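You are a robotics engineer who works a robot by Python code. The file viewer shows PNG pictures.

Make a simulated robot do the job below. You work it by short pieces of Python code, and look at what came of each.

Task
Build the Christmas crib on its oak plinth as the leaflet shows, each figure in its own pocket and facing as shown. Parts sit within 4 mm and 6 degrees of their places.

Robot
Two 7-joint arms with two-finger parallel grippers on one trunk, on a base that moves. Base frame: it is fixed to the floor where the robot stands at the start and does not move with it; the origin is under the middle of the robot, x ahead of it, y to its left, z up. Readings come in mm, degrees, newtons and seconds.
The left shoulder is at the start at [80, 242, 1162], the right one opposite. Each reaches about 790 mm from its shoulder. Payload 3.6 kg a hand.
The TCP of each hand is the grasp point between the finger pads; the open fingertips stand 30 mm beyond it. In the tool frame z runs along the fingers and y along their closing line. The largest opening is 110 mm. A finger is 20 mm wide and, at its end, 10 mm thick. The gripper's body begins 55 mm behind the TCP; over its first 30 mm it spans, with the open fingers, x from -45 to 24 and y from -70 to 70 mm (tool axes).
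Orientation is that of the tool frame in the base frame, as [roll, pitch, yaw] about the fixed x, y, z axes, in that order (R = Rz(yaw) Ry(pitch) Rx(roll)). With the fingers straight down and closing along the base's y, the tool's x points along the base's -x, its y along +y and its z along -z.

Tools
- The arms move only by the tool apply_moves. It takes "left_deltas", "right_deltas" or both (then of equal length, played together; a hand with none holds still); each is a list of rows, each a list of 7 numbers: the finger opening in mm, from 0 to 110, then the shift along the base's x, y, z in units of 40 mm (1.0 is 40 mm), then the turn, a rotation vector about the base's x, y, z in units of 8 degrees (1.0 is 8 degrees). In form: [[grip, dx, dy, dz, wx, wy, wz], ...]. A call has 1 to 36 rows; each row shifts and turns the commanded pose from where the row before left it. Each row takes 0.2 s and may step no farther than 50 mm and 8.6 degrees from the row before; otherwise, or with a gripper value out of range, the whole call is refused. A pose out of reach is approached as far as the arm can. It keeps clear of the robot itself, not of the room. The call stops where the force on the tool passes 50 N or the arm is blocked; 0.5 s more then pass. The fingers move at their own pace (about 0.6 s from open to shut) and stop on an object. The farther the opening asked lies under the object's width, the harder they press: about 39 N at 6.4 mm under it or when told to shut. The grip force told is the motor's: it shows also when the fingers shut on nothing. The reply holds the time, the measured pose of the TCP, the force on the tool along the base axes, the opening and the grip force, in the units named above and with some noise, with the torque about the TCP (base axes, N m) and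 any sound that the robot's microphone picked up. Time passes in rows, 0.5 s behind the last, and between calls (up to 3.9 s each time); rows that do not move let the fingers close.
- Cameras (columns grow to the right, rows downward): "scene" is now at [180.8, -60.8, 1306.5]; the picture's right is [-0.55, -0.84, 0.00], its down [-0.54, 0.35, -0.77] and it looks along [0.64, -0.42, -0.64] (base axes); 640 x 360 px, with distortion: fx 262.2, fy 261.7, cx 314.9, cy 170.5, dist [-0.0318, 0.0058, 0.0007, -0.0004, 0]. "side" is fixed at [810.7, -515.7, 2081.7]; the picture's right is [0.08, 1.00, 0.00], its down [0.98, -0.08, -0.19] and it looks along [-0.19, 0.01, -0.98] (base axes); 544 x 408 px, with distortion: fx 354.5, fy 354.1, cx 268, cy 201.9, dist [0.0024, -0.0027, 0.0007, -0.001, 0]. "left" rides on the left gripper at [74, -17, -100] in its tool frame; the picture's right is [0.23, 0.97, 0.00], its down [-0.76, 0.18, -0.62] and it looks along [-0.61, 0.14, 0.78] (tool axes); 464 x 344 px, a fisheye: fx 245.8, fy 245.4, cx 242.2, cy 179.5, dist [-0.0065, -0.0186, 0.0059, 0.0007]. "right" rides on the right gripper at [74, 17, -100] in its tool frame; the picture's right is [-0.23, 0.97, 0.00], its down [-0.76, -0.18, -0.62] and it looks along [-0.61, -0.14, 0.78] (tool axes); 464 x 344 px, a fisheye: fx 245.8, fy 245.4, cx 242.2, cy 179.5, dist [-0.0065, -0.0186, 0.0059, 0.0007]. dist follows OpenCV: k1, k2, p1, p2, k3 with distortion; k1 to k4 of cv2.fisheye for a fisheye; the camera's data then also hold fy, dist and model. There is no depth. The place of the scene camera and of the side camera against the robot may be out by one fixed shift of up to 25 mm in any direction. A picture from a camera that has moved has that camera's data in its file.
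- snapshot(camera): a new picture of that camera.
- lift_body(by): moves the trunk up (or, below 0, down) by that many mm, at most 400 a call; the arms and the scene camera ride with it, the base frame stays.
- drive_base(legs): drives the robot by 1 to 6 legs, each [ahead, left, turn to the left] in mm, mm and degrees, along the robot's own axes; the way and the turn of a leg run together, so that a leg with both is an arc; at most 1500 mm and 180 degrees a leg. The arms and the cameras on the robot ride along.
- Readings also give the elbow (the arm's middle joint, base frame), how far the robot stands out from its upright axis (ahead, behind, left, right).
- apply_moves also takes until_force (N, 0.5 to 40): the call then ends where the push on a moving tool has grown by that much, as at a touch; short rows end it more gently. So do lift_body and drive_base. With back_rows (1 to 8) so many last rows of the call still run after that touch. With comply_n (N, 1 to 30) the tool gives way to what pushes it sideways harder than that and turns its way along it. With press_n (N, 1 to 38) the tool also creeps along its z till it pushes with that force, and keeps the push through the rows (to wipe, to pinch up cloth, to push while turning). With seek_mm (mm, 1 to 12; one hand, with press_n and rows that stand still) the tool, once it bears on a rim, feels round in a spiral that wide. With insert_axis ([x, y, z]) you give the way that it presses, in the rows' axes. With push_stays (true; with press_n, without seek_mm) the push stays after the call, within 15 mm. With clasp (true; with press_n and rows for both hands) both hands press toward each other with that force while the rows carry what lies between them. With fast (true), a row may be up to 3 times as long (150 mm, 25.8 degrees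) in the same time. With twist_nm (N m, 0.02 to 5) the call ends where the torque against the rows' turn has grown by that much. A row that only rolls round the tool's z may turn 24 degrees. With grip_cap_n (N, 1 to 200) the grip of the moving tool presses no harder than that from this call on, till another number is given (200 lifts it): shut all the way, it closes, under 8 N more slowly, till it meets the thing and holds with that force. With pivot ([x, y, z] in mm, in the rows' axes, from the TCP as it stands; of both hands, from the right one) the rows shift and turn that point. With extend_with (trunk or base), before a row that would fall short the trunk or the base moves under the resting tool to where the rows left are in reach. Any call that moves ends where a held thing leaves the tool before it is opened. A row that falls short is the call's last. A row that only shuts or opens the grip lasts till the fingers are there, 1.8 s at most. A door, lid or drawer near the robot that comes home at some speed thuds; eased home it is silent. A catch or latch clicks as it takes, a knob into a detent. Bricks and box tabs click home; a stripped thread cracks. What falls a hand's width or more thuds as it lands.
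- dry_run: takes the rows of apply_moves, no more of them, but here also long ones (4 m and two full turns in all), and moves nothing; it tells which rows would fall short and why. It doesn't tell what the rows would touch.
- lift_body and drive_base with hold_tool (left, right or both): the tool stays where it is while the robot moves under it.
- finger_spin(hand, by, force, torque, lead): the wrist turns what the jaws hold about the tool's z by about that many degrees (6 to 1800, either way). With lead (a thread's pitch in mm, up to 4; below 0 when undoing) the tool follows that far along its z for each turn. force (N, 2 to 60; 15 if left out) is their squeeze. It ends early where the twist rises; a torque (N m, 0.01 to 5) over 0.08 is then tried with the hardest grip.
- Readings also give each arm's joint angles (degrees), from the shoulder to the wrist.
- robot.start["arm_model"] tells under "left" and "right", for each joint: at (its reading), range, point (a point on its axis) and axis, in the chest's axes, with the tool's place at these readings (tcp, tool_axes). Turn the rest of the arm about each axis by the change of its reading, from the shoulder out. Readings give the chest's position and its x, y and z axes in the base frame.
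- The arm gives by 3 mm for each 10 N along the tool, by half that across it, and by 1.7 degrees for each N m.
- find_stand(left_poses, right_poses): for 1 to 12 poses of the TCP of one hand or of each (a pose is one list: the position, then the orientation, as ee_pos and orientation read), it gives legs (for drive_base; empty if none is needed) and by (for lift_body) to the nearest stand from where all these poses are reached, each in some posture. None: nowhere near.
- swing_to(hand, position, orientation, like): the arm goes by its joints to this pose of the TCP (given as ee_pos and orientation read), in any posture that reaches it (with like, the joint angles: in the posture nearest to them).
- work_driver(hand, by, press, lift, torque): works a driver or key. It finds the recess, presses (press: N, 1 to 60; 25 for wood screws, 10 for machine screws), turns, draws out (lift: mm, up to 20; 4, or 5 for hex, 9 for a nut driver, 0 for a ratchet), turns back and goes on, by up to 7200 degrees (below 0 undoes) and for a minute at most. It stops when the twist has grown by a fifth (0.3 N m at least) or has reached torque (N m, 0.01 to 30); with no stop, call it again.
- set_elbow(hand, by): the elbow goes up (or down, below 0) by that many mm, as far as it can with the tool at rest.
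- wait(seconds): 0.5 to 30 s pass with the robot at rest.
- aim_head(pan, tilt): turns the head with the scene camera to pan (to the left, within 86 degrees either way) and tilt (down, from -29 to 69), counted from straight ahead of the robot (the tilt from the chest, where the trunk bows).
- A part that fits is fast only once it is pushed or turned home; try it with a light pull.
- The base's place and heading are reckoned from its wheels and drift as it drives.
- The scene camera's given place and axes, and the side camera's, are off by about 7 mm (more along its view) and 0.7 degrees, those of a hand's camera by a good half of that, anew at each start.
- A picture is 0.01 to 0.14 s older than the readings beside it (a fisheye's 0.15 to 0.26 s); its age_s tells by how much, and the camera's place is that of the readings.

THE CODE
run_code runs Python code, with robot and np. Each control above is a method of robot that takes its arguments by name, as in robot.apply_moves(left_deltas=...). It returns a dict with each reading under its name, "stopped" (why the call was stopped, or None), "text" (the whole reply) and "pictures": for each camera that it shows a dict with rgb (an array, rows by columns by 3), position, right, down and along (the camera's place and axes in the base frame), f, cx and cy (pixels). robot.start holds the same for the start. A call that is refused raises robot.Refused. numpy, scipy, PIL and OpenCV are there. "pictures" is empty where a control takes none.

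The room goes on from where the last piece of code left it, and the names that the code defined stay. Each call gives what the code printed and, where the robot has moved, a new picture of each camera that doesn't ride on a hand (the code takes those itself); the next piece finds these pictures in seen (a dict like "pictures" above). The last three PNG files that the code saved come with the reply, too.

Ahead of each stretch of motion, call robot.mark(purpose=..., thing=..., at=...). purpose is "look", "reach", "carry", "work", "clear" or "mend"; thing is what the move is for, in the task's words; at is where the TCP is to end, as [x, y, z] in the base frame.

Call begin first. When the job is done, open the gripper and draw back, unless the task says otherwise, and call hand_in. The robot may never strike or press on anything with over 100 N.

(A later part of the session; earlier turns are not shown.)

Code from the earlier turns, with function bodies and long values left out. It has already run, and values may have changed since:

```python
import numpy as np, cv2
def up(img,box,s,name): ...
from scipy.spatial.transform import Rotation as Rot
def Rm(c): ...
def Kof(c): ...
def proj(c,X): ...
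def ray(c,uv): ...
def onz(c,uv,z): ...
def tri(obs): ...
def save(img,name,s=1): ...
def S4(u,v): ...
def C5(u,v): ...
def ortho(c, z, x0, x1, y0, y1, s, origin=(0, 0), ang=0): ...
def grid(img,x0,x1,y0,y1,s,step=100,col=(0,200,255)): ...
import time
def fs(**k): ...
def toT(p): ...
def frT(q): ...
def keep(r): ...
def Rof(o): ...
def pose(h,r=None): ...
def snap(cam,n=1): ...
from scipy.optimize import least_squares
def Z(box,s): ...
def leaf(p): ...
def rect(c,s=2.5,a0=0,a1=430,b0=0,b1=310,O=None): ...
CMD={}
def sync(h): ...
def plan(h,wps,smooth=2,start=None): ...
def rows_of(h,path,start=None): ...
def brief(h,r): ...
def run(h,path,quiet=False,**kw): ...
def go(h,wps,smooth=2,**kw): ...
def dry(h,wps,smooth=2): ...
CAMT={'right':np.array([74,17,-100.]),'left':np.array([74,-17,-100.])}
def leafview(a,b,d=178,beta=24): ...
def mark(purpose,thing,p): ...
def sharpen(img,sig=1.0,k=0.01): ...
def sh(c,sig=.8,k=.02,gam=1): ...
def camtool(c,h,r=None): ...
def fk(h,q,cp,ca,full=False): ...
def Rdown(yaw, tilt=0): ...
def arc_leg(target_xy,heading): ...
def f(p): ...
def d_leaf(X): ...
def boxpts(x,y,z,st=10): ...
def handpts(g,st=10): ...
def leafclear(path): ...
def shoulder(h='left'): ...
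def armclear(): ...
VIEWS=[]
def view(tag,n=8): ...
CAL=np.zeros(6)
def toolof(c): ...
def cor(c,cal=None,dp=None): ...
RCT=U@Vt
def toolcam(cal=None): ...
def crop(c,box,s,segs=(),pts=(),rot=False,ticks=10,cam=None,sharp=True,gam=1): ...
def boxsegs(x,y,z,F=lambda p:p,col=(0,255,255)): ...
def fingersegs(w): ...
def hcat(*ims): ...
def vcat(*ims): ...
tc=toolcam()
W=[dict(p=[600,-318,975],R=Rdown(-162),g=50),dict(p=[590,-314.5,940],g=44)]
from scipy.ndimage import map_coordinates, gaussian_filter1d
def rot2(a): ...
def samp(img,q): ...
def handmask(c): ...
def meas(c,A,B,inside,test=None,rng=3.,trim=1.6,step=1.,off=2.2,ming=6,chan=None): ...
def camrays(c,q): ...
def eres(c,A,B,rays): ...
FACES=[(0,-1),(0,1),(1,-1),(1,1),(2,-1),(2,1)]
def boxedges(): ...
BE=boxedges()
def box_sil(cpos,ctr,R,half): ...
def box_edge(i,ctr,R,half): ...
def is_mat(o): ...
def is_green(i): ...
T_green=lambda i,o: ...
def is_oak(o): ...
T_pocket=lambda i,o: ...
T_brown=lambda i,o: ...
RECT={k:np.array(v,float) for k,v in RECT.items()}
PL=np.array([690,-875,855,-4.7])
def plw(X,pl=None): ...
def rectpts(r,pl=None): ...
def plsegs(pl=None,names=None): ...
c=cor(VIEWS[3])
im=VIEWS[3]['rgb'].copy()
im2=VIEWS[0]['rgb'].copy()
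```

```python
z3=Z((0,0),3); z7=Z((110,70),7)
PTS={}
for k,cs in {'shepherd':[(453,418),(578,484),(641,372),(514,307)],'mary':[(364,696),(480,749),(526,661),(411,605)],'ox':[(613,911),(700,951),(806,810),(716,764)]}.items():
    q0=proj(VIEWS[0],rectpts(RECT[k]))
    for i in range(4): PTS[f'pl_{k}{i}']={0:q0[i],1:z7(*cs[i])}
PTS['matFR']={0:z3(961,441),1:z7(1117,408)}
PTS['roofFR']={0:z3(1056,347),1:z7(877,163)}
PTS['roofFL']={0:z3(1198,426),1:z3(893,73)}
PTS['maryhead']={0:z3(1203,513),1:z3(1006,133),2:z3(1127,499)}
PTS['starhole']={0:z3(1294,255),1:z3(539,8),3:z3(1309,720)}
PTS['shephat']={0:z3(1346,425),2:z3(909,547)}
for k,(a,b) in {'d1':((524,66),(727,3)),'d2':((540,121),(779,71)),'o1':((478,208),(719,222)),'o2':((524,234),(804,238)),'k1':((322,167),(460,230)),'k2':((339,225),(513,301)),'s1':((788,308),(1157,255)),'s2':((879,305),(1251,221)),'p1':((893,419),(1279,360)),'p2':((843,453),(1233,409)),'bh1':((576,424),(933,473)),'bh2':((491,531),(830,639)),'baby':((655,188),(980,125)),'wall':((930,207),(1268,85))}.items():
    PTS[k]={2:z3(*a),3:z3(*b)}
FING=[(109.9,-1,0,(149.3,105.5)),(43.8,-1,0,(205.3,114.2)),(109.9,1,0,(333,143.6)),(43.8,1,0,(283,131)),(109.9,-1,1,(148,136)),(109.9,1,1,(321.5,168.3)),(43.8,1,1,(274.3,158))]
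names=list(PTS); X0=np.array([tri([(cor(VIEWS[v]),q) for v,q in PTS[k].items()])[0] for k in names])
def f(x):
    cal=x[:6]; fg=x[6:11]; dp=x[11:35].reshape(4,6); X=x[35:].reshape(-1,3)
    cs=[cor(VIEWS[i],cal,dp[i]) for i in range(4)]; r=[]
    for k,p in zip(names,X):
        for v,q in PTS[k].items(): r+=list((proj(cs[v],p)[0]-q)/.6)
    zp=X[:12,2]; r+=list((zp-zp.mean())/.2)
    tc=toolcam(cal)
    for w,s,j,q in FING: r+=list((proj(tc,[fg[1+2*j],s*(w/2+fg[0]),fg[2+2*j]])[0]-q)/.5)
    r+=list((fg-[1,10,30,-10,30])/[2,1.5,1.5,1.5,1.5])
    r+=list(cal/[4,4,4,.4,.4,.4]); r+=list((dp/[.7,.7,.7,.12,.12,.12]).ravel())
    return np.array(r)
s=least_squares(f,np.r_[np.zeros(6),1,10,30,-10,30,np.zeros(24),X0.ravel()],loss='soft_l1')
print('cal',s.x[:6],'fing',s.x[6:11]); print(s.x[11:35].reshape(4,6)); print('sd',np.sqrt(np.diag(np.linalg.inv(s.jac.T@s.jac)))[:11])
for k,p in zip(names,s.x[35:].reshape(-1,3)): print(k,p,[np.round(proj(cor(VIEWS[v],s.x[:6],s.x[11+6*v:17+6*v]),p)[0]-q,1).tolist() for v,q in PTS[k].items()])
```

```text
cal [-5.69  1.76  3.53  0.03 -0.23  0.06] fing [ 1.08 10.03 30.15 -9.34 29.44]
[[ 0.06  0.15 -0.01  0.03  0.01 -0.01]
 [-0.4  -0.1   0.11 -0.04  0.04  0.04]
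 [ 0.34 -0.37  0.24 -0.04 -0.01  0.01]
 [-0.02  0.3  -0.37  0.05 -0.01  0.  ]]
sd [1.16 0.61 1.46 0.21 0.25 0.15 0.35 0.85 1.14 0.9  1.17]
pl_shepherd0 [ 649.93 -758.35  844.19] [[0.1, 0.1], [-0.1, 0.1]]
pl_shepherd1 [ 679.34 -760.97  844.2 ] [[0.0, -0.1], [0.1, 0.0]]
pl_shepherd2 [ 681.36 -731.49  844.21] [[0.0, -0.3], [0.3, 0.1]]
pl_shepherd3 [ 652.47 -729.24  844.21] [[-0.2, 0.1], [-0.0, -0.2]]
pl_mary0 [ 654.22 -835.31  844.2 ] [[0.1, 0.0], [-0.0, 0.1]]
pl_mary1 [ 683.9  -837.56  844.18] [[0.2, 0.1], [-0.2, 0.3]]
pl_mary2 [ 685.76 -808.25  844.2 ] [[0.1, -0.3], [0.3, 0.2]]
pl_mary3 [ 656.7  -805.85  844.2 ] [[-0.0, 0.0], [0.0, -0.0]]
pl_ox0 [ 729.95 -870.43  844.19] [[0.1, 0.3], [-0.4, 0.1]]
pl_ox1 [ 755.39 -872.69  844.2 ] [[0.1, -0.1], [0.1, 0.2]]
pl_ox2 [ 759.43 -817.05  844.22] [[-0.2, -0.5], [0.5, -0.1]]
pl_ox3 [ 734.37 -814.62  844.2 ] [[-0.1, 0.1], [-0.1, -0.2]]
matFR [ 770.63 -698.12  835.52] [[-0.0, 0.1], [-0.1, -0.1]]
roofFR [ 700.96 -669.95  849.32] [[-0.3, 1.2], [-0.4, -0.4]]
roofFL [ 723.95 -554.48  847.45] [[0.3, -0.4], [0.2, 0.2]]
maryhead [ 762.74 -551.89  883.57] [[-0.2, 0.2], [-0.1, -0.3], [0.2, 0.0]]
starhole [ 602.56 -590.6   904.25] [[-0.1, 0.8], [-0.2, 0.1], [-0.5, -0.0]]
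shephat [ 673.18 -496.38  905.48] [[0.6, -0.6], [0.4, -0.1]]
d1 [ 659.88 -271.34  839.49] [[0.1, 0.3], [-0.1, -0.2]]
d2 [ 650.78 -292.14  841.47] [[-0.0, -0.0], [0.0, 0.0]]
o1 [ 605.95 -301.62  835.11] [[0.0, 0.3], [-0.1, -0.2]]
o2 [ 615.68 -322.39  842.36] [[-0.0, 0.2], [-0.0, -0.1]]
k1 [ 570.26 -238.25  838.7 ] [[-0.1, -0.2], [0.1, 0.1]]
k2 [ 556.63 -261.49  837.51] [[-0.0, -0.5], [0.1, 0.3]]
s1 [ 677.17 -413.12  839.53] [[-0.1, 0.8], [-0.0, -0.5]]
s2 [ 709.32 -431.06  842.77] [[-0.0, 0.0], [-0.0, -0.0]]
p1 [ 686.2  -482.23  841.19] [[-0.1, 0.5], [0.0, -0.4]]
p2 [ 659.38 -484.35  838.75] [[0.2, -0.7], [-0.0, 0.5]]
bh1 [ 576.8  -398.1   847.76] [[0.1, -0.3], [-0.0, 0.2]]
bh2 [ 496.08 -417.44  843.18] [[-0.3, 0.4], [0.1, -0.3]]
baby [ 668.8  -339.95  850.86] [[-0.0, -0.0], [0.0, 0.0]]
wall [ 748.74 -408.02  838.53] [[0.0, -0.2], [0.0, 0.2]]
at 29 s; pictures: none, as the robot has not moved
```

```python
CAL=s.x[:6].copy()
PAR={'cal':CAL.copy(),'fg':s.x[6:11].copy(),'zm':np.array([835.5])}
PRI={'cal':(np.zeros(6),np.array([4,4,4,.4,.4,.4])),'fg':(np.array([1,10,30,-10,30.]),np.array([2,1.,1.,1.,1.]))}
for i in range(4): PAR[f'dp{i}']=s.x[11+6*i:17+6*i].copy()
DPS=np.array([.5,.5,.5,.1,.1,.1])
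Xs=dict(zip(names,s.x[35:].reshape(-1,3)))
# re-express the pockets on the true plane
c0=cor(VIEWS[0],CAL,PAR['dp0']); PLn=np.array([690,-875,844.2,-4.7])
for k in RECT:
    Q=(onz(c0,proj(VIEWS[0],rectpts(RECT[k])),844.2)-PLn[:3])@rot2(PLn[3])
    RECT[k]=np.array([*Q.mean(0)[:2],(Q[1,0]+Q[2,0]-Q[0,0]-Q[3,0])/2,(Q[2,1]+Q[3,1]-Q[0,1]-Q[1,1])/2])
off=np.r_[np.mean([RECT[k][:2] for k in('hBL','hBR','hFL','hFR')],0),0]   # origin = middle of the four post holes
PLn[:3]=plw(off,PLn)
for k in RECT: RECT[k][:2]-=off[:2]; PAR['r_'+k]=RECT[k].copy()
PL=PLn; PAR['pl']=PL.copy()
for k in names:
    if not k.startswith('pl_') and k not in('d1','d2','o1','o2','k1','k2','s1','s2','p1','p2'): PAR['p_'+k]=Xs[k].copy()
def cv(i,P_=None):
    P_=P_ or PAR; c=cor(VIEWS[i],P_['cal'],P_.get(f'dp{i}',np.zeros(6)))
    st=VIEWS[i].get('stand',0)
    if st:
        o=P_[f'st{st}']; R=rot2(o[2]); c['position']=R@(c['position']-STC)+STC+[o[0],o[1],0]
        for k in('right','down','along'): c[k]=R@c[k]
    return c
STC=np.array([700,-600,0.])
BOX={}
def addbox(k,x,y,yaw,lx,ly,h,test,z0=0):
    PAR['b_'+k]=np.array([x,y,yaw,lx,ly,h],float); BOX[k]=dict(test=test,z0=z0)
def boxof(k,P_=None):
    P_=P_ or PAR; b=P_['b_'+k]; return np.array([b[0],b[1],P_['zm'][0]+BOX[k]['z0']+b[5]/2]),rot2(b[2]),b[3:6]/2
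def bsegs(k,col=(0,255,255)):
    ctr,R,h=boxof(k); return [(*box_edge(i,ctr,R,h),col) for i in range(12)]
EOBS={}
def obs_plinth(v,names=None,rng=3):
    c=cv(v); handmask(VIEWS[v]); c['hm']=VIEWS[v]['hm']; n=0
    for k in (names or RECT):
        Q=rectpts(PAR['r_'+k],PAR['pl']); L=[]
        for i in range(4):
            q=meas(c,Q[i],Q[(i+1)%4],Q.mean(0),T_pocket,rng=rng,off=1.75)
            if len(q)>=3: L.append((i,camrays(c,q))); n+=len(q)
        EOBS[(v,'r_'+k)]=L
    return n
def obs_box(v,k,rng=3):
    c=cv(v); c['hm']=handmask(VIEWS[v]); ctr,R,h=boxof(k); L=[]
    for i in box_sil(c['position'],ctr,R,h):
        q=meas(c,*box_edge(i,ctr,R,h),ctr,BOX[k]['test'],rng=rng)
        if len(q)>=3: L.append((i,camrays(c,q)))
    EOBS[(v,'b_'+k)]=L; return sum(len(r) for _,r in L)
def resid(P_,keys,usepts,detail=None):
    r=[]; cs={}
    def C(v):
        if v not in cs: cs[v]=cv(v,P_)
        return cs[v]
    for (v,k) in keys:
        for i,rays in EOBS[(v,k)]:
            if k[0]=='r': Q=rectpts(P_[k],P_['pl']); A,B=Q[i],Q[(i+1)%4]
            else: A,B=box_edge(i,*boxof(k[2:],P_))
            e=eres(C(v),A,B,rays)
            if detail is not None: detail.setdefault((v,k),[]).append((i,len(e),round(float(np.median(e)),2),round(float(e.std()),2)))
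            r.append(e/(.25*np.sqrt(max(len(e)/4,1))))
    if usepts:
        for k,o in PTS.items():
            if 'p_'+k in P_:
                for v,q in o.items(): r.append((proj(C(v),P_['p_'+k])[0]-q)/.7)
        tc=toolcam(P_['cal']); fg=P_['fg']
        for w,s_,j,q in FING: r.append((proj(tc,[fg[1+2*j],s_*(w/2+fg[0]),fg[2+2*j]])[0]-q)/.5)
    return r
def solve(free,keys=None,usepts=False,pri=None,sd=False):
    keys=[k for k in EOBS if EOBS[k]] if keys is None else [k for k in keys if EOBS.get(k)]
    for k in free:
        if k not in PAR: PAR[k]=np.zeros(6)
    idx=np.cumsum([0]+[len(PAR[k]) for k in free]); x0=np.concatenate([PAR[k] for k in free]); pr=dict(PRI); pr.update(pri or {})
    def unp(x):
        P_=dict(PAR)
        for j,k in enumerate(free): P_[k]=x[idx[j]:idx[j+1]]
        return P_
    def f(x):
        P_=unp(x); r=resid(P_,keys,usepts)
        for k in free:
            if k.startswith('dp') and k not in pr: r.append(P_[k]/DPS)
            elif k in pr: r.append((P_[k]-pr[k][0])/pr[k][1])
            else: r.append((P_[k]-PAR[k])/20)
        if 'r_hBL' in free: r.append(np.mean([P_['r_'+k][:2] for k in('hBL','hBR','hFL','hFR')],0)/.01)
        return np.concatenate(r)
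    s=least_squares(f,x0,loss='soft_l1',x_scale='jac',max_nfev=25,ftol=1e-5)
    PAR.update({k:np.array(v) for k,v in unp(s.x).items()})
    global CAL,PL
    CAL=PAR['cal']; PL=PAR['pl']
    for k in RECT: RECT[k]=PAR['r_'+k]
    if sd:
        S=np.sqrt(np.diag(np.linalg.inv(s.jac.T@s.jac))); return {k:S[idx[j]:idx[j+1]] for j,k in enumerate(free)}
c=cv(3)
save(grid(ortho(sh(c),838,480,760,-560,-130,3),480,760,-560,-130,3,50),'b.png')
c=cv(2)
save(grid(ortho(sh(c),838,480,840,-600,-200,3),480,840,-600,-200,3,50),'c.png')
```

```text
at 29 s; pictures: b.png, c.png
```

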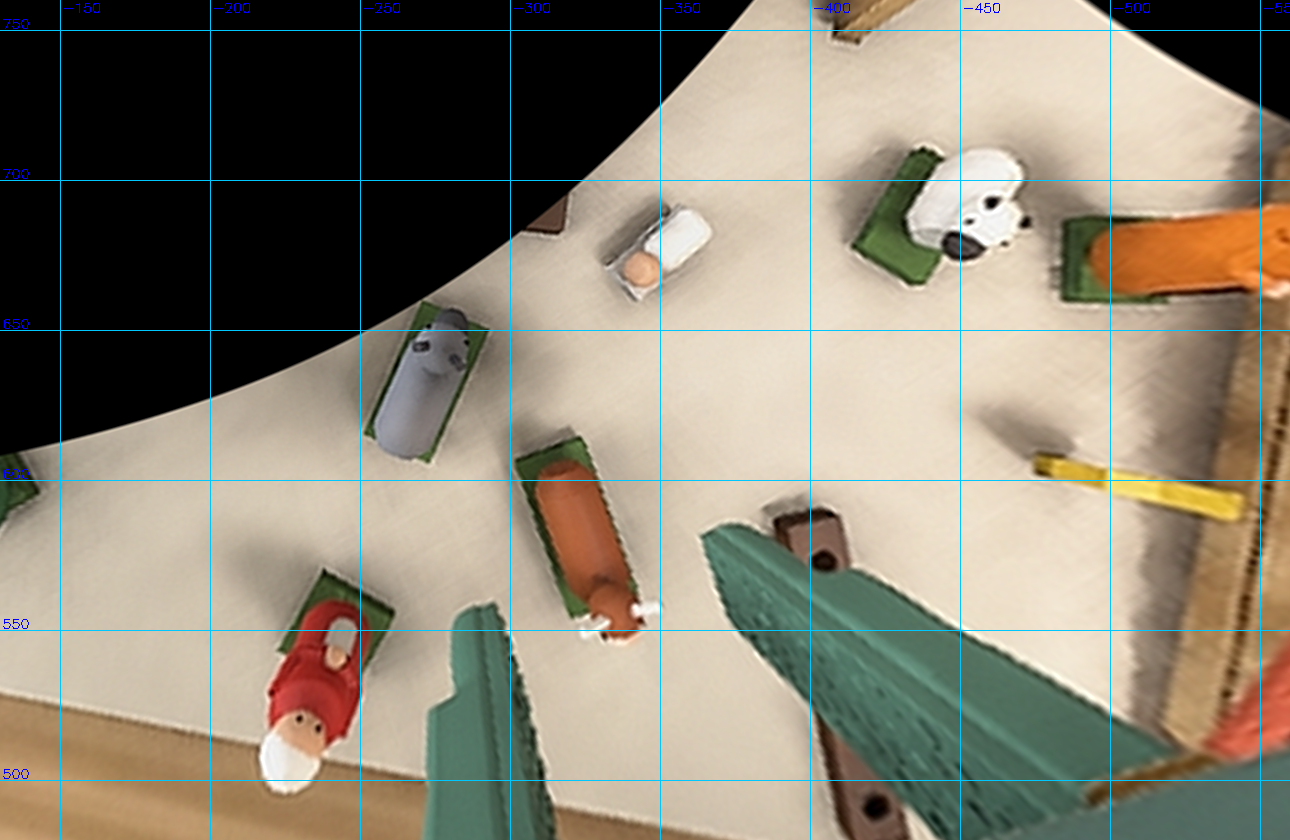

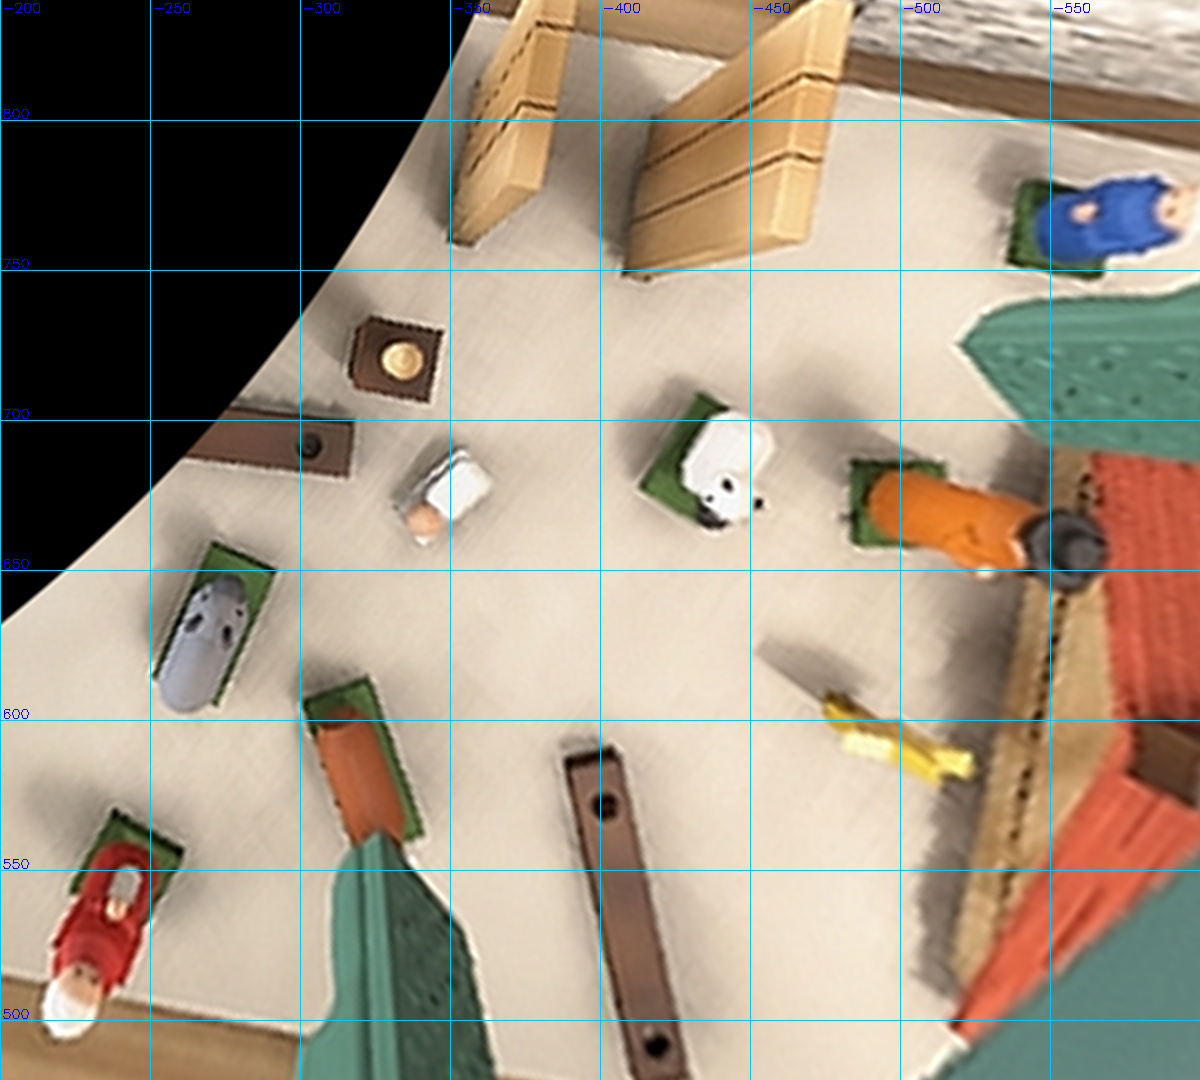

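```python
addbox('ox',583.7,-321.7,-162,54,22.5,4,T_green)
addbox('donkey',632.3,-271.5,-24.5,47.5,22.5,4,T_green)
addbox('king',552,-243,-31,27,27,4,T_green)
addbox('sheep',687,-433,147,37,24,4,T_green)
addbox('shepherd',673,-497,180,27,27,4,T_green)
addbox('mary',764,-551.5,80,27,27,4,T_green)
addbox('beam1',535,-408,13.3,108,17,8,T_brown)
for k in BOX:
    b=PAR['b_'+k]; PRI['b_'+k]=(b.copy(),np.array([5,5,5,2,2,1.]))
for k in RECT: PRI['r_'+k]=(RECT[k].copy(),np.array([2,2,2,2.]))
t0=time.time()
for it in range(3):
    rg=[3,2,1.5][it]
    n=[obs_plinth(v,rng=rg) for v in(0,1)]
    for k in BOX:
        n.append([obs_box(v,k,rg) for v in ((0,1,2) if k=='mary' else (2,3))])
    S=solve(['cal','fg','zm','pl']+[f'dp{i}' for i in range(4)]+[k for k in PAR if k[:2] in('b_','r_','p_')],usepts=True,sd=True)
    print(n,time.time()-t0)
for k in PAR:
    if not k.startswith('p_'): print(k,PAR[k],S[k])
segs=sum([bsegs(k) for k in BOX],[])
save(crop(cv(3),(100,0,464,200),4,segs),'a.png')
save(crop(cv(0),(110,10,340,170),6,plsegs()),'b.png')
```

```text
[1073, 428, [33, 55], [39, 50], [25, 47], [47, 63], [24, 32], [20, 37, 28], [136, 43]] 25.668133974075317
[1082, 427, [40, 63], [41, 57], [23, 47], [46, 62], [24, 34], [18, 39, 27], [140, 44]] 39.66789412498474
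[1082, 427, [39, 63], [41, 57], [23, 46], [46, 62], [24, 33], [18, 39, 27], [140, 44]] 50.00434613227844
cal [-5.85  1.86  3.7   0.07 -0.26  0.03] [0.69 0.36 1.15 0.11 0.11 0.12]
fg [ 1.06  9.86 30.2  -9.52 29.6 ] [0.33 0.6  0.81 0.68 0.83]
zm [837.45] [1.39]
dp0 [-0.02  0.13 -0.02  0.05  0.01 -0.03] [0.46 0.5  0.42 0.1  0.09 0.09]
dp1 [-0.16  0.04  0.18 -0.01  0.06  0.09] [0.41 0.45 0.44 0.09 0.1  0.09]
dp2 [ 0.43 -0.67  0.32 -0.01  0.01  0.03] [0.5  0.6  0.55 0.09 0.08 0.08]
dp3 [-0.18  0.28 -0.8   0.01  0.02 -0.02] [0.46 0.53 0.57 0.09 0.08 0.08]
r_hBL [40.24 85.14 16.47 16.49] [0.31 0.31 0.25 0.25]
r_hFL [-40.34  85.03  16.42  16.5 ] [0.3  0.3  0.21 0.22]
r_hBR [ 40.12 -84.86  16.71  16.32] [0.7  0.68 1.76 1.73]
r_hFR [-40.01 -85.31  16.63  16.81] [0.32 0.32 0.29 0.29]
r_sB [ 40.03   0.46   8.78 144.52] [0.28 2.   0.24 2.  ]
r_sL [-0.08 85.14 54.53  8.53] [0.34 0.3  0.37 0.22]
r_sR [  0.   -85.4   54.62   8.59] [0.96 0.33 1.82 0.29]
r_ox [ 0.94 37.91 25.95 55.77] [0.27 0.27 0.23 0.26]
r_donkey [  0.96 -38.17  25.89  49.59] [0.29 0.28 0.31 0.31]
r_manger [-67.26  -0.14  29.74  45.51] [0.28 0.29 0.21 0.27]
r_mary [-75.35  53.81  29.83  29.78] [0.3  0.31 0.2  0.22]
r_joseph [-75.12 -54.33  30.    29.85] [0.33 0.32 0.27 0.27]
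r_shepherd [-85.72 130.13  29.6   30.03] [0.38 0.4  0.2  0.21]
r_sheep [-127.5    84.81   25.79   39.85] [0.38 0.4  0.23 0.24]
r_king [-115.05 -115.11   29.93   29.79] [0.44 0.42 0.27 0.29]
r_tree [ -14.93 -135.08   23.75   24.02] [0.39 0.42 0.32 0.34]
pl [ 741.2  -881.2   844.68   -4.33] [0.81 0.67 1.23 0.18]
b_ox [ 585.01 -321.32 -160.36   54.42   23.88    4.7 ] [0.75 0.61 0.26 0.49 0.21 0.81]
b_donkey [ 632.86 -272.2   -24.03   48.12   23.94    4.08] [0.72 0.62 0.25 0.33 0.19 0.98]
b_king [ 551.35 -243.39  -29.77   26.97   27.85    4.04] [1.24 0.88 0.75 1.96 0.26 1.  ]
b_sheep [ 686.73 -433.13  148.04   37.61   23.74    6.38] [0.46 0.57 0.56 0.31 0.43 0.58]
b_shepherd [ 672.62 -497.07  178.65   28.12   26.99    5.44] [0.46 1.13 0.98 0.3  1.96 1.08]
b_mary [ 763.43 -551.63   78.99   28.25   28.55    4.06] [0.48 0.54 0.65 0.31 0.4  0.98]
b_beam1 [ 536.38 -407.62   12.25  107.76   18.05    7.89] [0.77 0.7  0.23 0.73 0.31 0.67]
at 29 s; pictures: a.png, b.png
```

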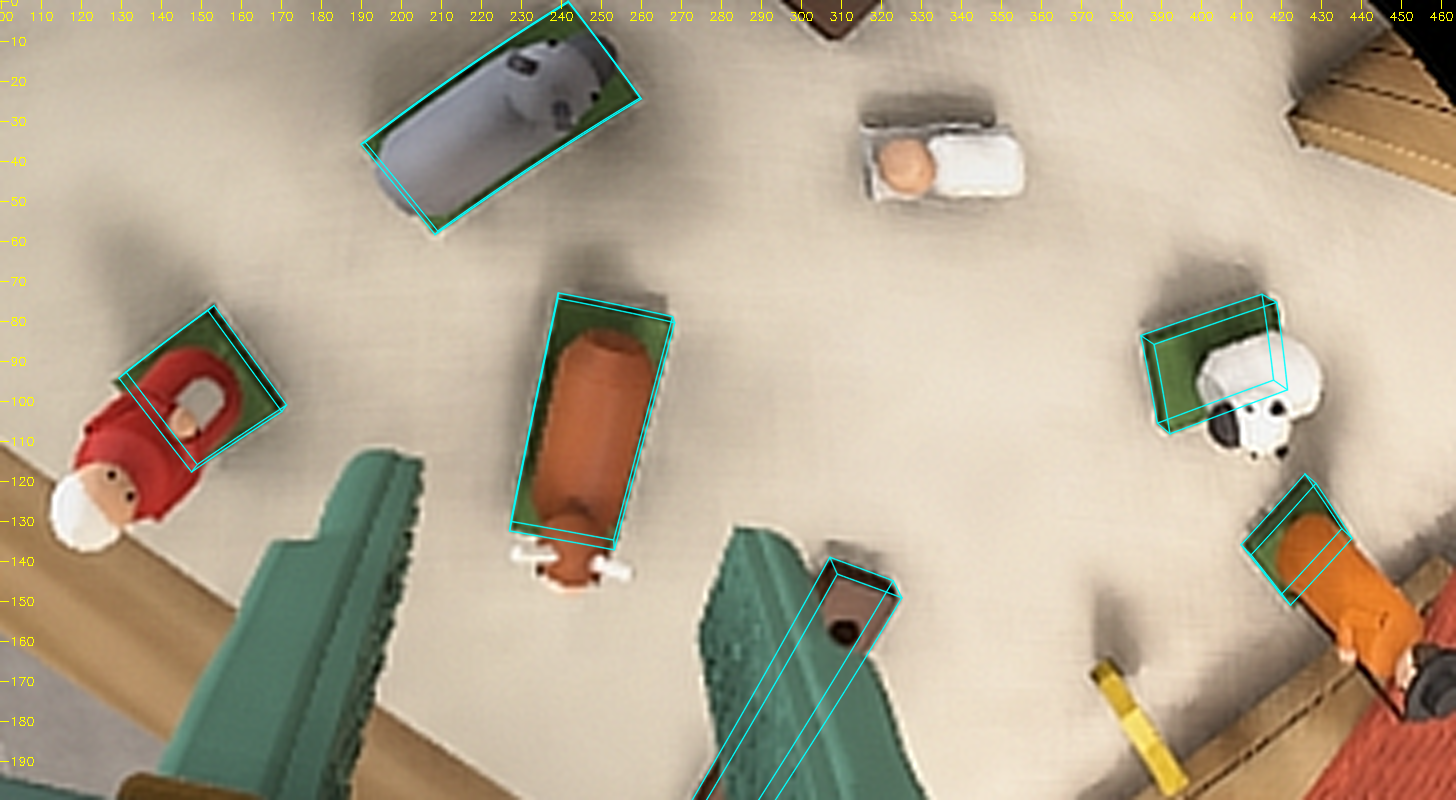

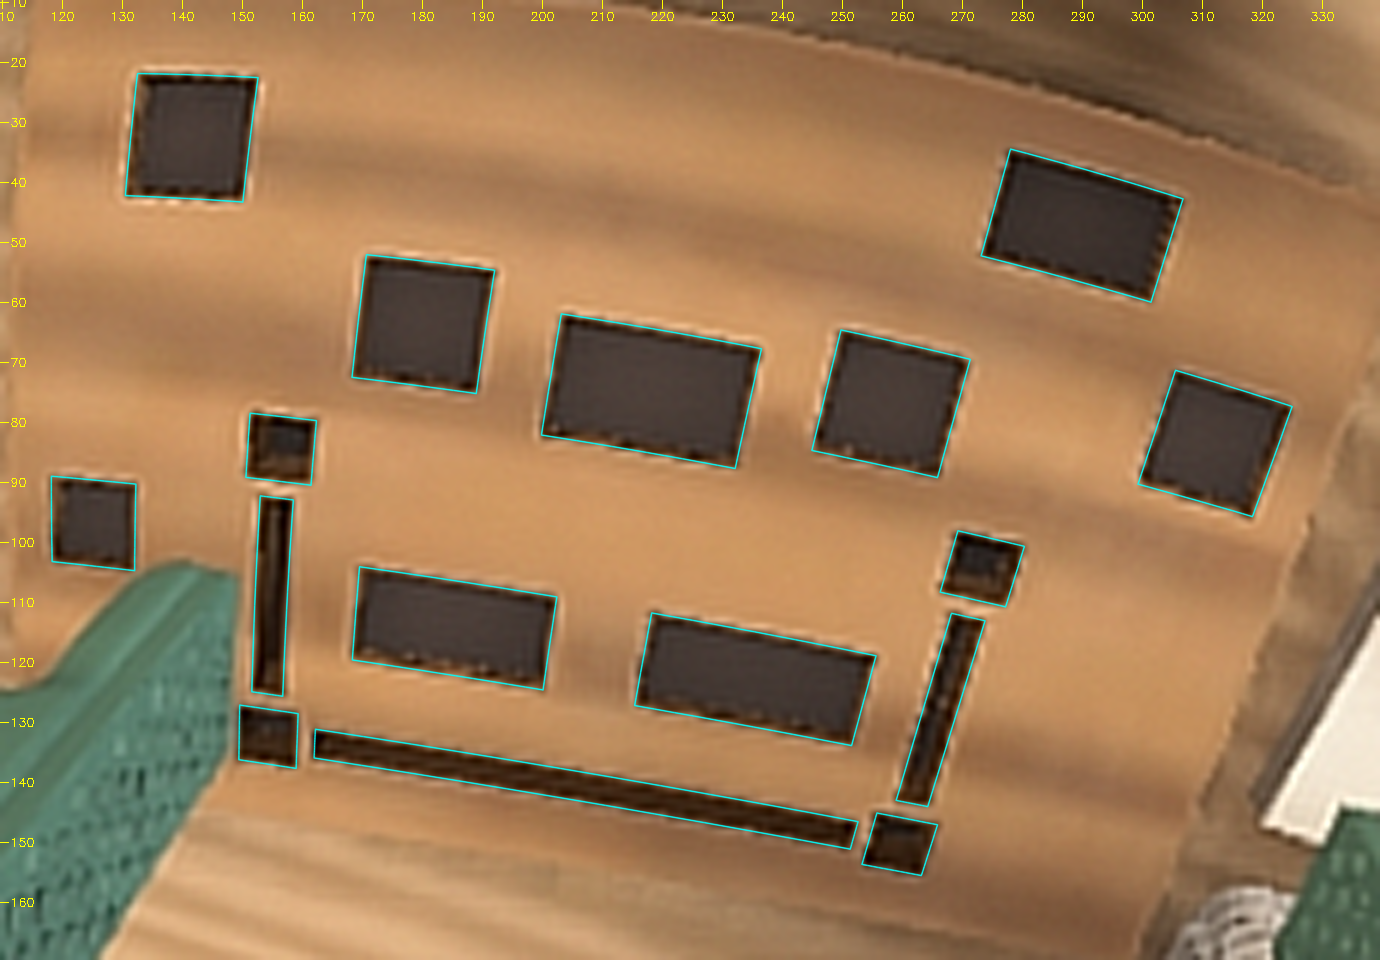

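```python
NOM={'hBL':[40,85,16.5,16.5],'hFL':[-40,85,16.5,16.5],'hBR':[40,-85,16.5,16.5],'hFR':[-40,-85,16.5,16.5],'sB':[40,0,8.6,144.6],'sL':[0,85,54.6,8.6],'sR':[0,-85,54.6,8.6],
'ox':[1,38,25.9,55.8],'donkey':[1,-38,25.9,49.8],'manger':[-67,0,29.8,45.7],'mary':[-75,54,29.8,29.8],'joseph':[-75,-54,29.8,29.8],'shepherd':[-85.3,130,29.8,29.8],'sheep':[-127,85,25.8,39.8],'king':[-115,-115,29.8,29.8],'tree':[-15,-135,23.8,23.8]}
for k in NOM: PAR['r_'+k]=np.array(NOM[k],float); RECT[k]=PAR['r_'+k]; PRI['r_'+k]=(RECT[k].copy(),np.array([.3,.3,.3,.3]))
for k,(lx,ly) in {'ox':(54,24),'donkey':(48,24),'king':(28,28),'sheep':(38,24),'shepherd':(28,28),'mary':(28,28)}.items():
    m=PAR['b_'+k].copy(); m[3:]=[lx,ly,5]; PRI['b_'+k]=(m,np.array([5,5,5,.2,.2,.5]))
S=solve(['cal','fg','zm','pl']+[f'dp{i}' for i in range(4)]+[k for k in PAR if k[:2] in('b_','p_')],usepts=True,sd=True)
for k in PAR:
    if k[:2] not in('p_','r_'): print(k,PAR[k],S[k])
c=snap('left'); print(toolof(c)[0],toolof(VIEWS[3])[0],np.degrees(Rot.from_matrix(toolof(c)[1]@CMD['left'][1].T).as_rotvec()))
# ox body silhouette: width and height
for nm,(a,b) in {'ox head':((z3(729,413)),None)}.items(): pass
save(hcat(crop(cv(2),(130,55,190,125),10,bsegs('ox')),crop(cv(3),(215,65,280,155),9,bsegs('ox'))),'a.png')
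```

```text
cal [-6.46  2.19  3.96  0.17 -0.18  0.04] [0.68 0.31 1.15 0.09 0.1  0.12]
fg [ 0.92  9.61 30.19 -9.67 29.6 ] [0.33 0.61 0.81 0.66 0.83]
zm [836.82] [1.29]
dp0 [ 0.01  0.79 -0.    0.01  0.05 -0.03] [0.46 0.7  0.37 0.08 0.09 0.09]
dp1 [-0.27 -0.07  0.01 -0.04  0.03  0.11] [0.42 0.46 0.4  0.09 0.08 0.09]
dp2 [ 0.48 -0.95  0.62 -0.02 -0.01  0.02] [0.47 0.61 0.61 0.09 0.09 0.07]
dp3 [-0.11  0.12 -0.62  0.    0.03 -0.02] [0.44 0.46 0.56 0.08 0.09 0.07]
pl [ 740.83 -881.    844.78   -4.24] [0.79 0.59 1.21 0.14]
b_ox [ 584.74 -321.58 -160.35   54.13   23.89    5.3 ] [0.66 0.56 0.26 0.21 0.13 0.42]
b_donkey [ 632.62 -272.47  -24.03   48.02   23.93    4.99] [0.7  0.52 0.26 0.15 0.12 0.46]
b_king [ 550.41 -243.25  -29.7    28.     27.87    4.89] [0.84 0.64 0.75 0.2  0.16 0.5 ]
b_sheep [ 686.5  -433.8   148.12   37.92   24.01    5.95] [0.46 0.5  0.51 0.17 0.18 0.33]
b_shepherd [ 672.29 -498.05  178.47   28.1    28.      5.33] [0.45 0.58 0.97 0.16 0.2  0.54]
b_mary [ 763.04 -552.08   79.     28.02   28.1     5.18] [0.44 0.55 0.61 0.16 0.18 0.45]
b_beam1 [ 535.93 -408.03   12.22  107.87   18.09    7.88] [0.68 0.68 0.23 0.69 0.31 0.65]
[ 590.22 -313.83  940.92] [ 590.22 -313.83  940.92] [-0.05  0.08  0.27]
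at 29 s; pictures: a.png
```

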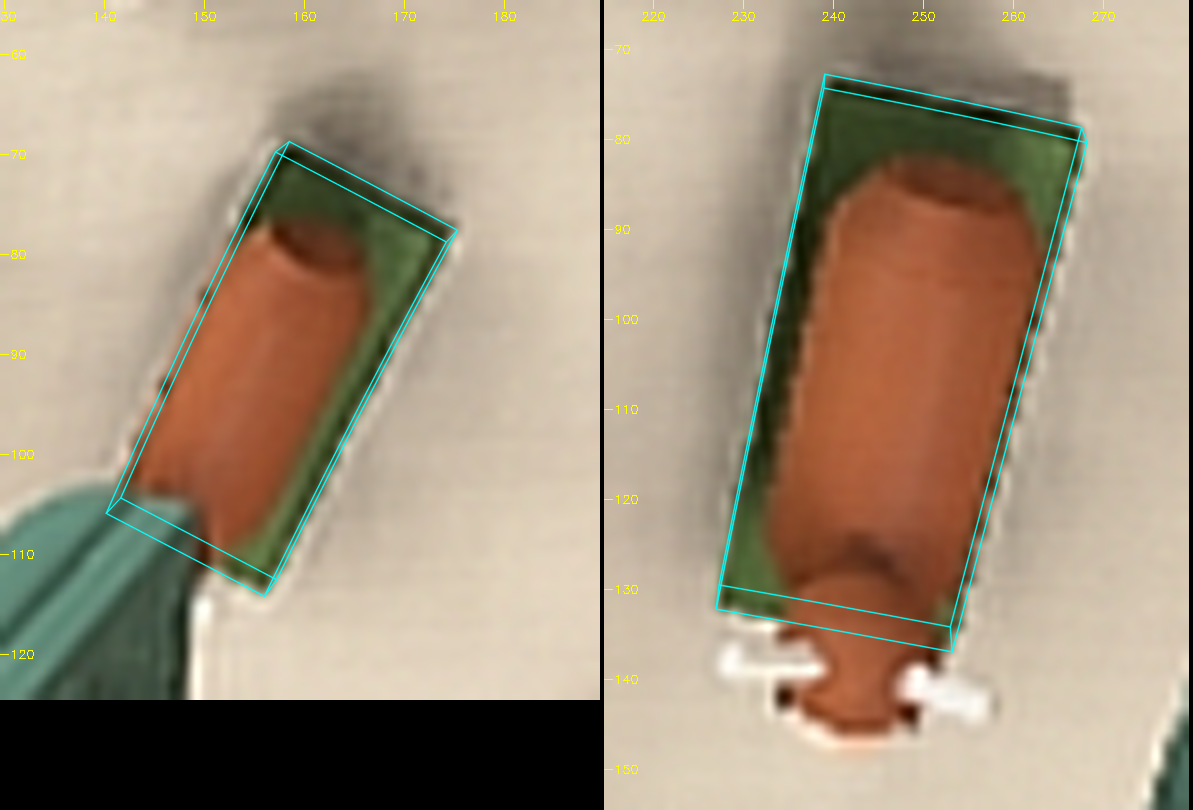

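```python
def true_tool(i=-1):
    i=i%len(VIEWS); c=cv(i); M=Rm(c); R=M.T@RCT@Rot.from_rotvec(np.radians(CAL[3:6])).as_matrix().T
    return c['position']-R@(CAMT['left']+CAL[:3]),R
def yawof(R): return np.degrees(np.arctan2(-R[1,0],-R[0,0]))
def now():
    c=snap('left'); p,R=toolof(c); print('  cam-implied',p,'-cmd',p-CMD['left'][0],'rot',np.degrees(Rot.from_matrix(R@CMD['left'][1].T).as_rotvec())); return p,R
def fitbox(k,vs,its=(3,1.5),free_dp=True,dims=False,extra=[]):
    for rg in its:
        n=[obs_box(v,k,rg) for v in vs]
        b=PAR['b_'+k]; pr={'b_'+k:(b.copy(),np.array([5,5,5,.02,.02,.02]))} if not dims else {}
        solve(['b_'+k]+([f'dp{v}' for v in vs] if free_dp and len(vs)>1 else [])+extra,[(v,'b_'+k) for v in vs],pri=pr)
    d={}; resid(PAR,[(v,'b_'+k) for v in vs if EOBS[(v,'b_'+k)]],False,d); print(k,PAR['b_'+k],n,d)
b=PAR['b_ox']; g=np.r_[b[:2],874.8]+rot2(b[2])@[-3,0,0]
mark('reach','ox',g)
r=go('left',[dict(p=g+[0,0,30],R=Rdown(b[2]),g=38,v=25),dict(p=g,v=15)]); now()
c=view('at ox'); v=len(VIEWS)-1
save(crop(cv(v),(150,60,340,230),6,bsegs('ox')),'a.png')
old=PAR['b_ox'].copy(); fitbox('ox',[v]); p,R=true_tool(); print('ox in tool',R.T@(boxof('ox')[0]-p),PAR['b_ox'][2]-yawof(R))
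```

```text
t=30.8 stop=None p=[ 587.2 -319.8  876.9] err=[-0.37  0.77  2.1 ] rerr=[-0.03  0.09  0.15] F=[0.4, -0.2, 0.5] tq=[0.0, 0.0, 0.01] w=38.6 gf=0.0
   q [55.4, 135.5, -104.4, 118.0, 114.2, -41.8, -124.0] elb [420.8, -272.2, 1296.4] chest [102.9, -656.2, 1162.1]
    left joints allow a turn about the tool's z of [60.0, -340.0]
  cam-implied [ 585.93 -321.11  876.34] -cmd [-1.64 -0.53  1.54] rot [-0.05  0.18  0.03]
view 4 at ox cam in tool [ 72.55 -16.01 -99.33]
ox [ 583.66 -322.13 -160.4    54.14   23.89    5.31] [38] {(4, 'b_ox'): [(2, 6, -0.28, 0.12), (7, 6, 0.42, 0.17), (8, 26, 0.03, 0.17)]}
ox in tool [-2.36  0.21 36.87] -0.08045975446418652
at 31 s; pictures: scene, side, a.png
```

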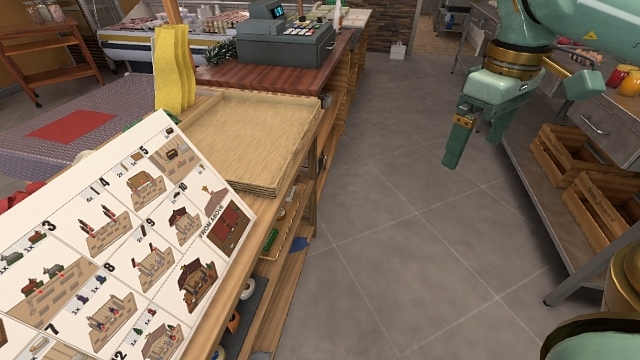

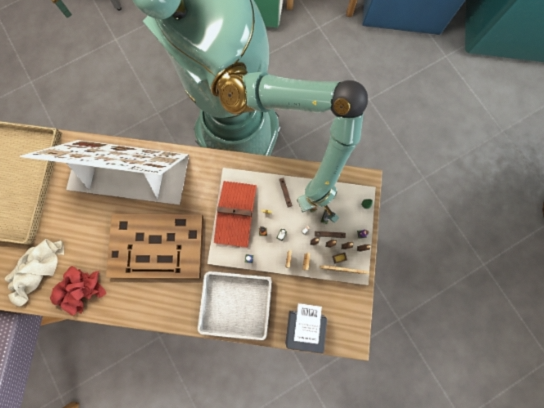

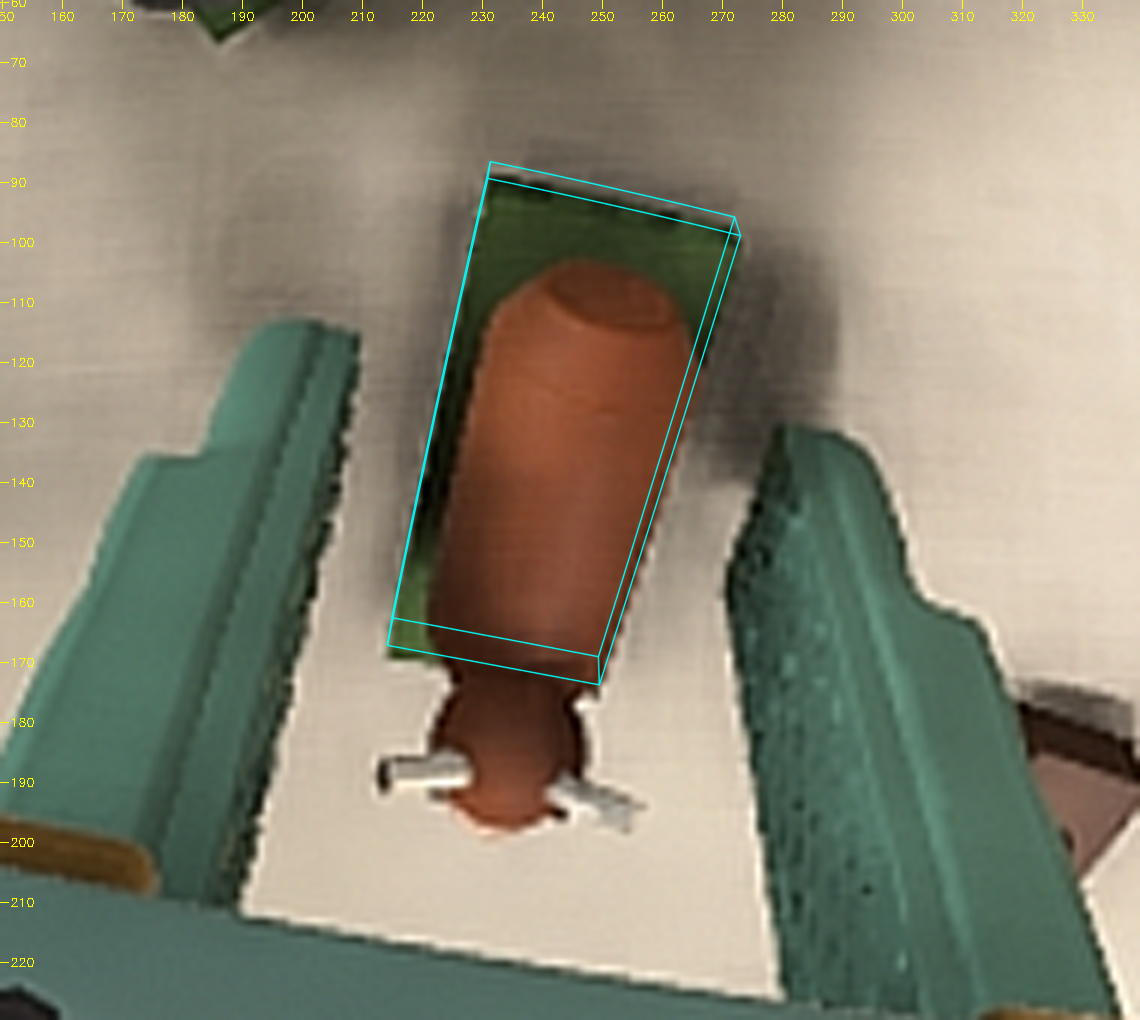

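```python
def grip(gw,**kw):
    p,R,_=CMD['left']; return run('left',[(p,R,float(gw))],**kw)
r=grip(0,grip_cap_n=20); now()
c=view('ox gripped'); v=len(VIEWS)-1
save(crop(cv(v),(150,60,340,230),6,bsegs('ox')),'a.png')
fitbox('ox',[v]); p,R=true_tool(); print('ox in tool',R.T@(boxof('ox')[0]-p),PAR['b_ox'][2]-yawof(R))
```

```text
t=32.8 stop=None p=[ 587.  -319.6  877.1] err=[-0.57  0.97  2.3 ] rerr=[0.03 0.22 0.15] F=[0.5, 1.4, 4.7] tq=[0.04, 0.13, -0.02] w=17.8 gf=18.3
   q [55.3, 135.4, -104.3, 118.0, 114.3, -41.9, -123.9] elb [419.1, -270.2, 1295.2] chest [102.8, -656.2, 1162.2]
    left_mean force [0.1, 0.14, 0.91]
    right_mean force [-0.35, 0.11, 0.16]
    left joints allow a turn about the tool's z of [60.0, -340.0]
  cam-implied [ 586.58 -319.84  875.97] -cmd [-0.98  0.73  1.17] rot [0.03 0.08 0.  ]
view 5 ox gripped cam in tool [ 73.34 -16.8  -99.03]
ox [ 584.46 -320.85 -160.43   54.14   23.89    5.31] [24] {(5, 'b_ox'): [(2, 11, 0.03, 0.1), (11, 13, -0.01, 0.12)]}
ox in tool [-2.3   0.27 36.5 ] -0.08052337465198889
at 33 s; pictures: scene, side, a.png
```

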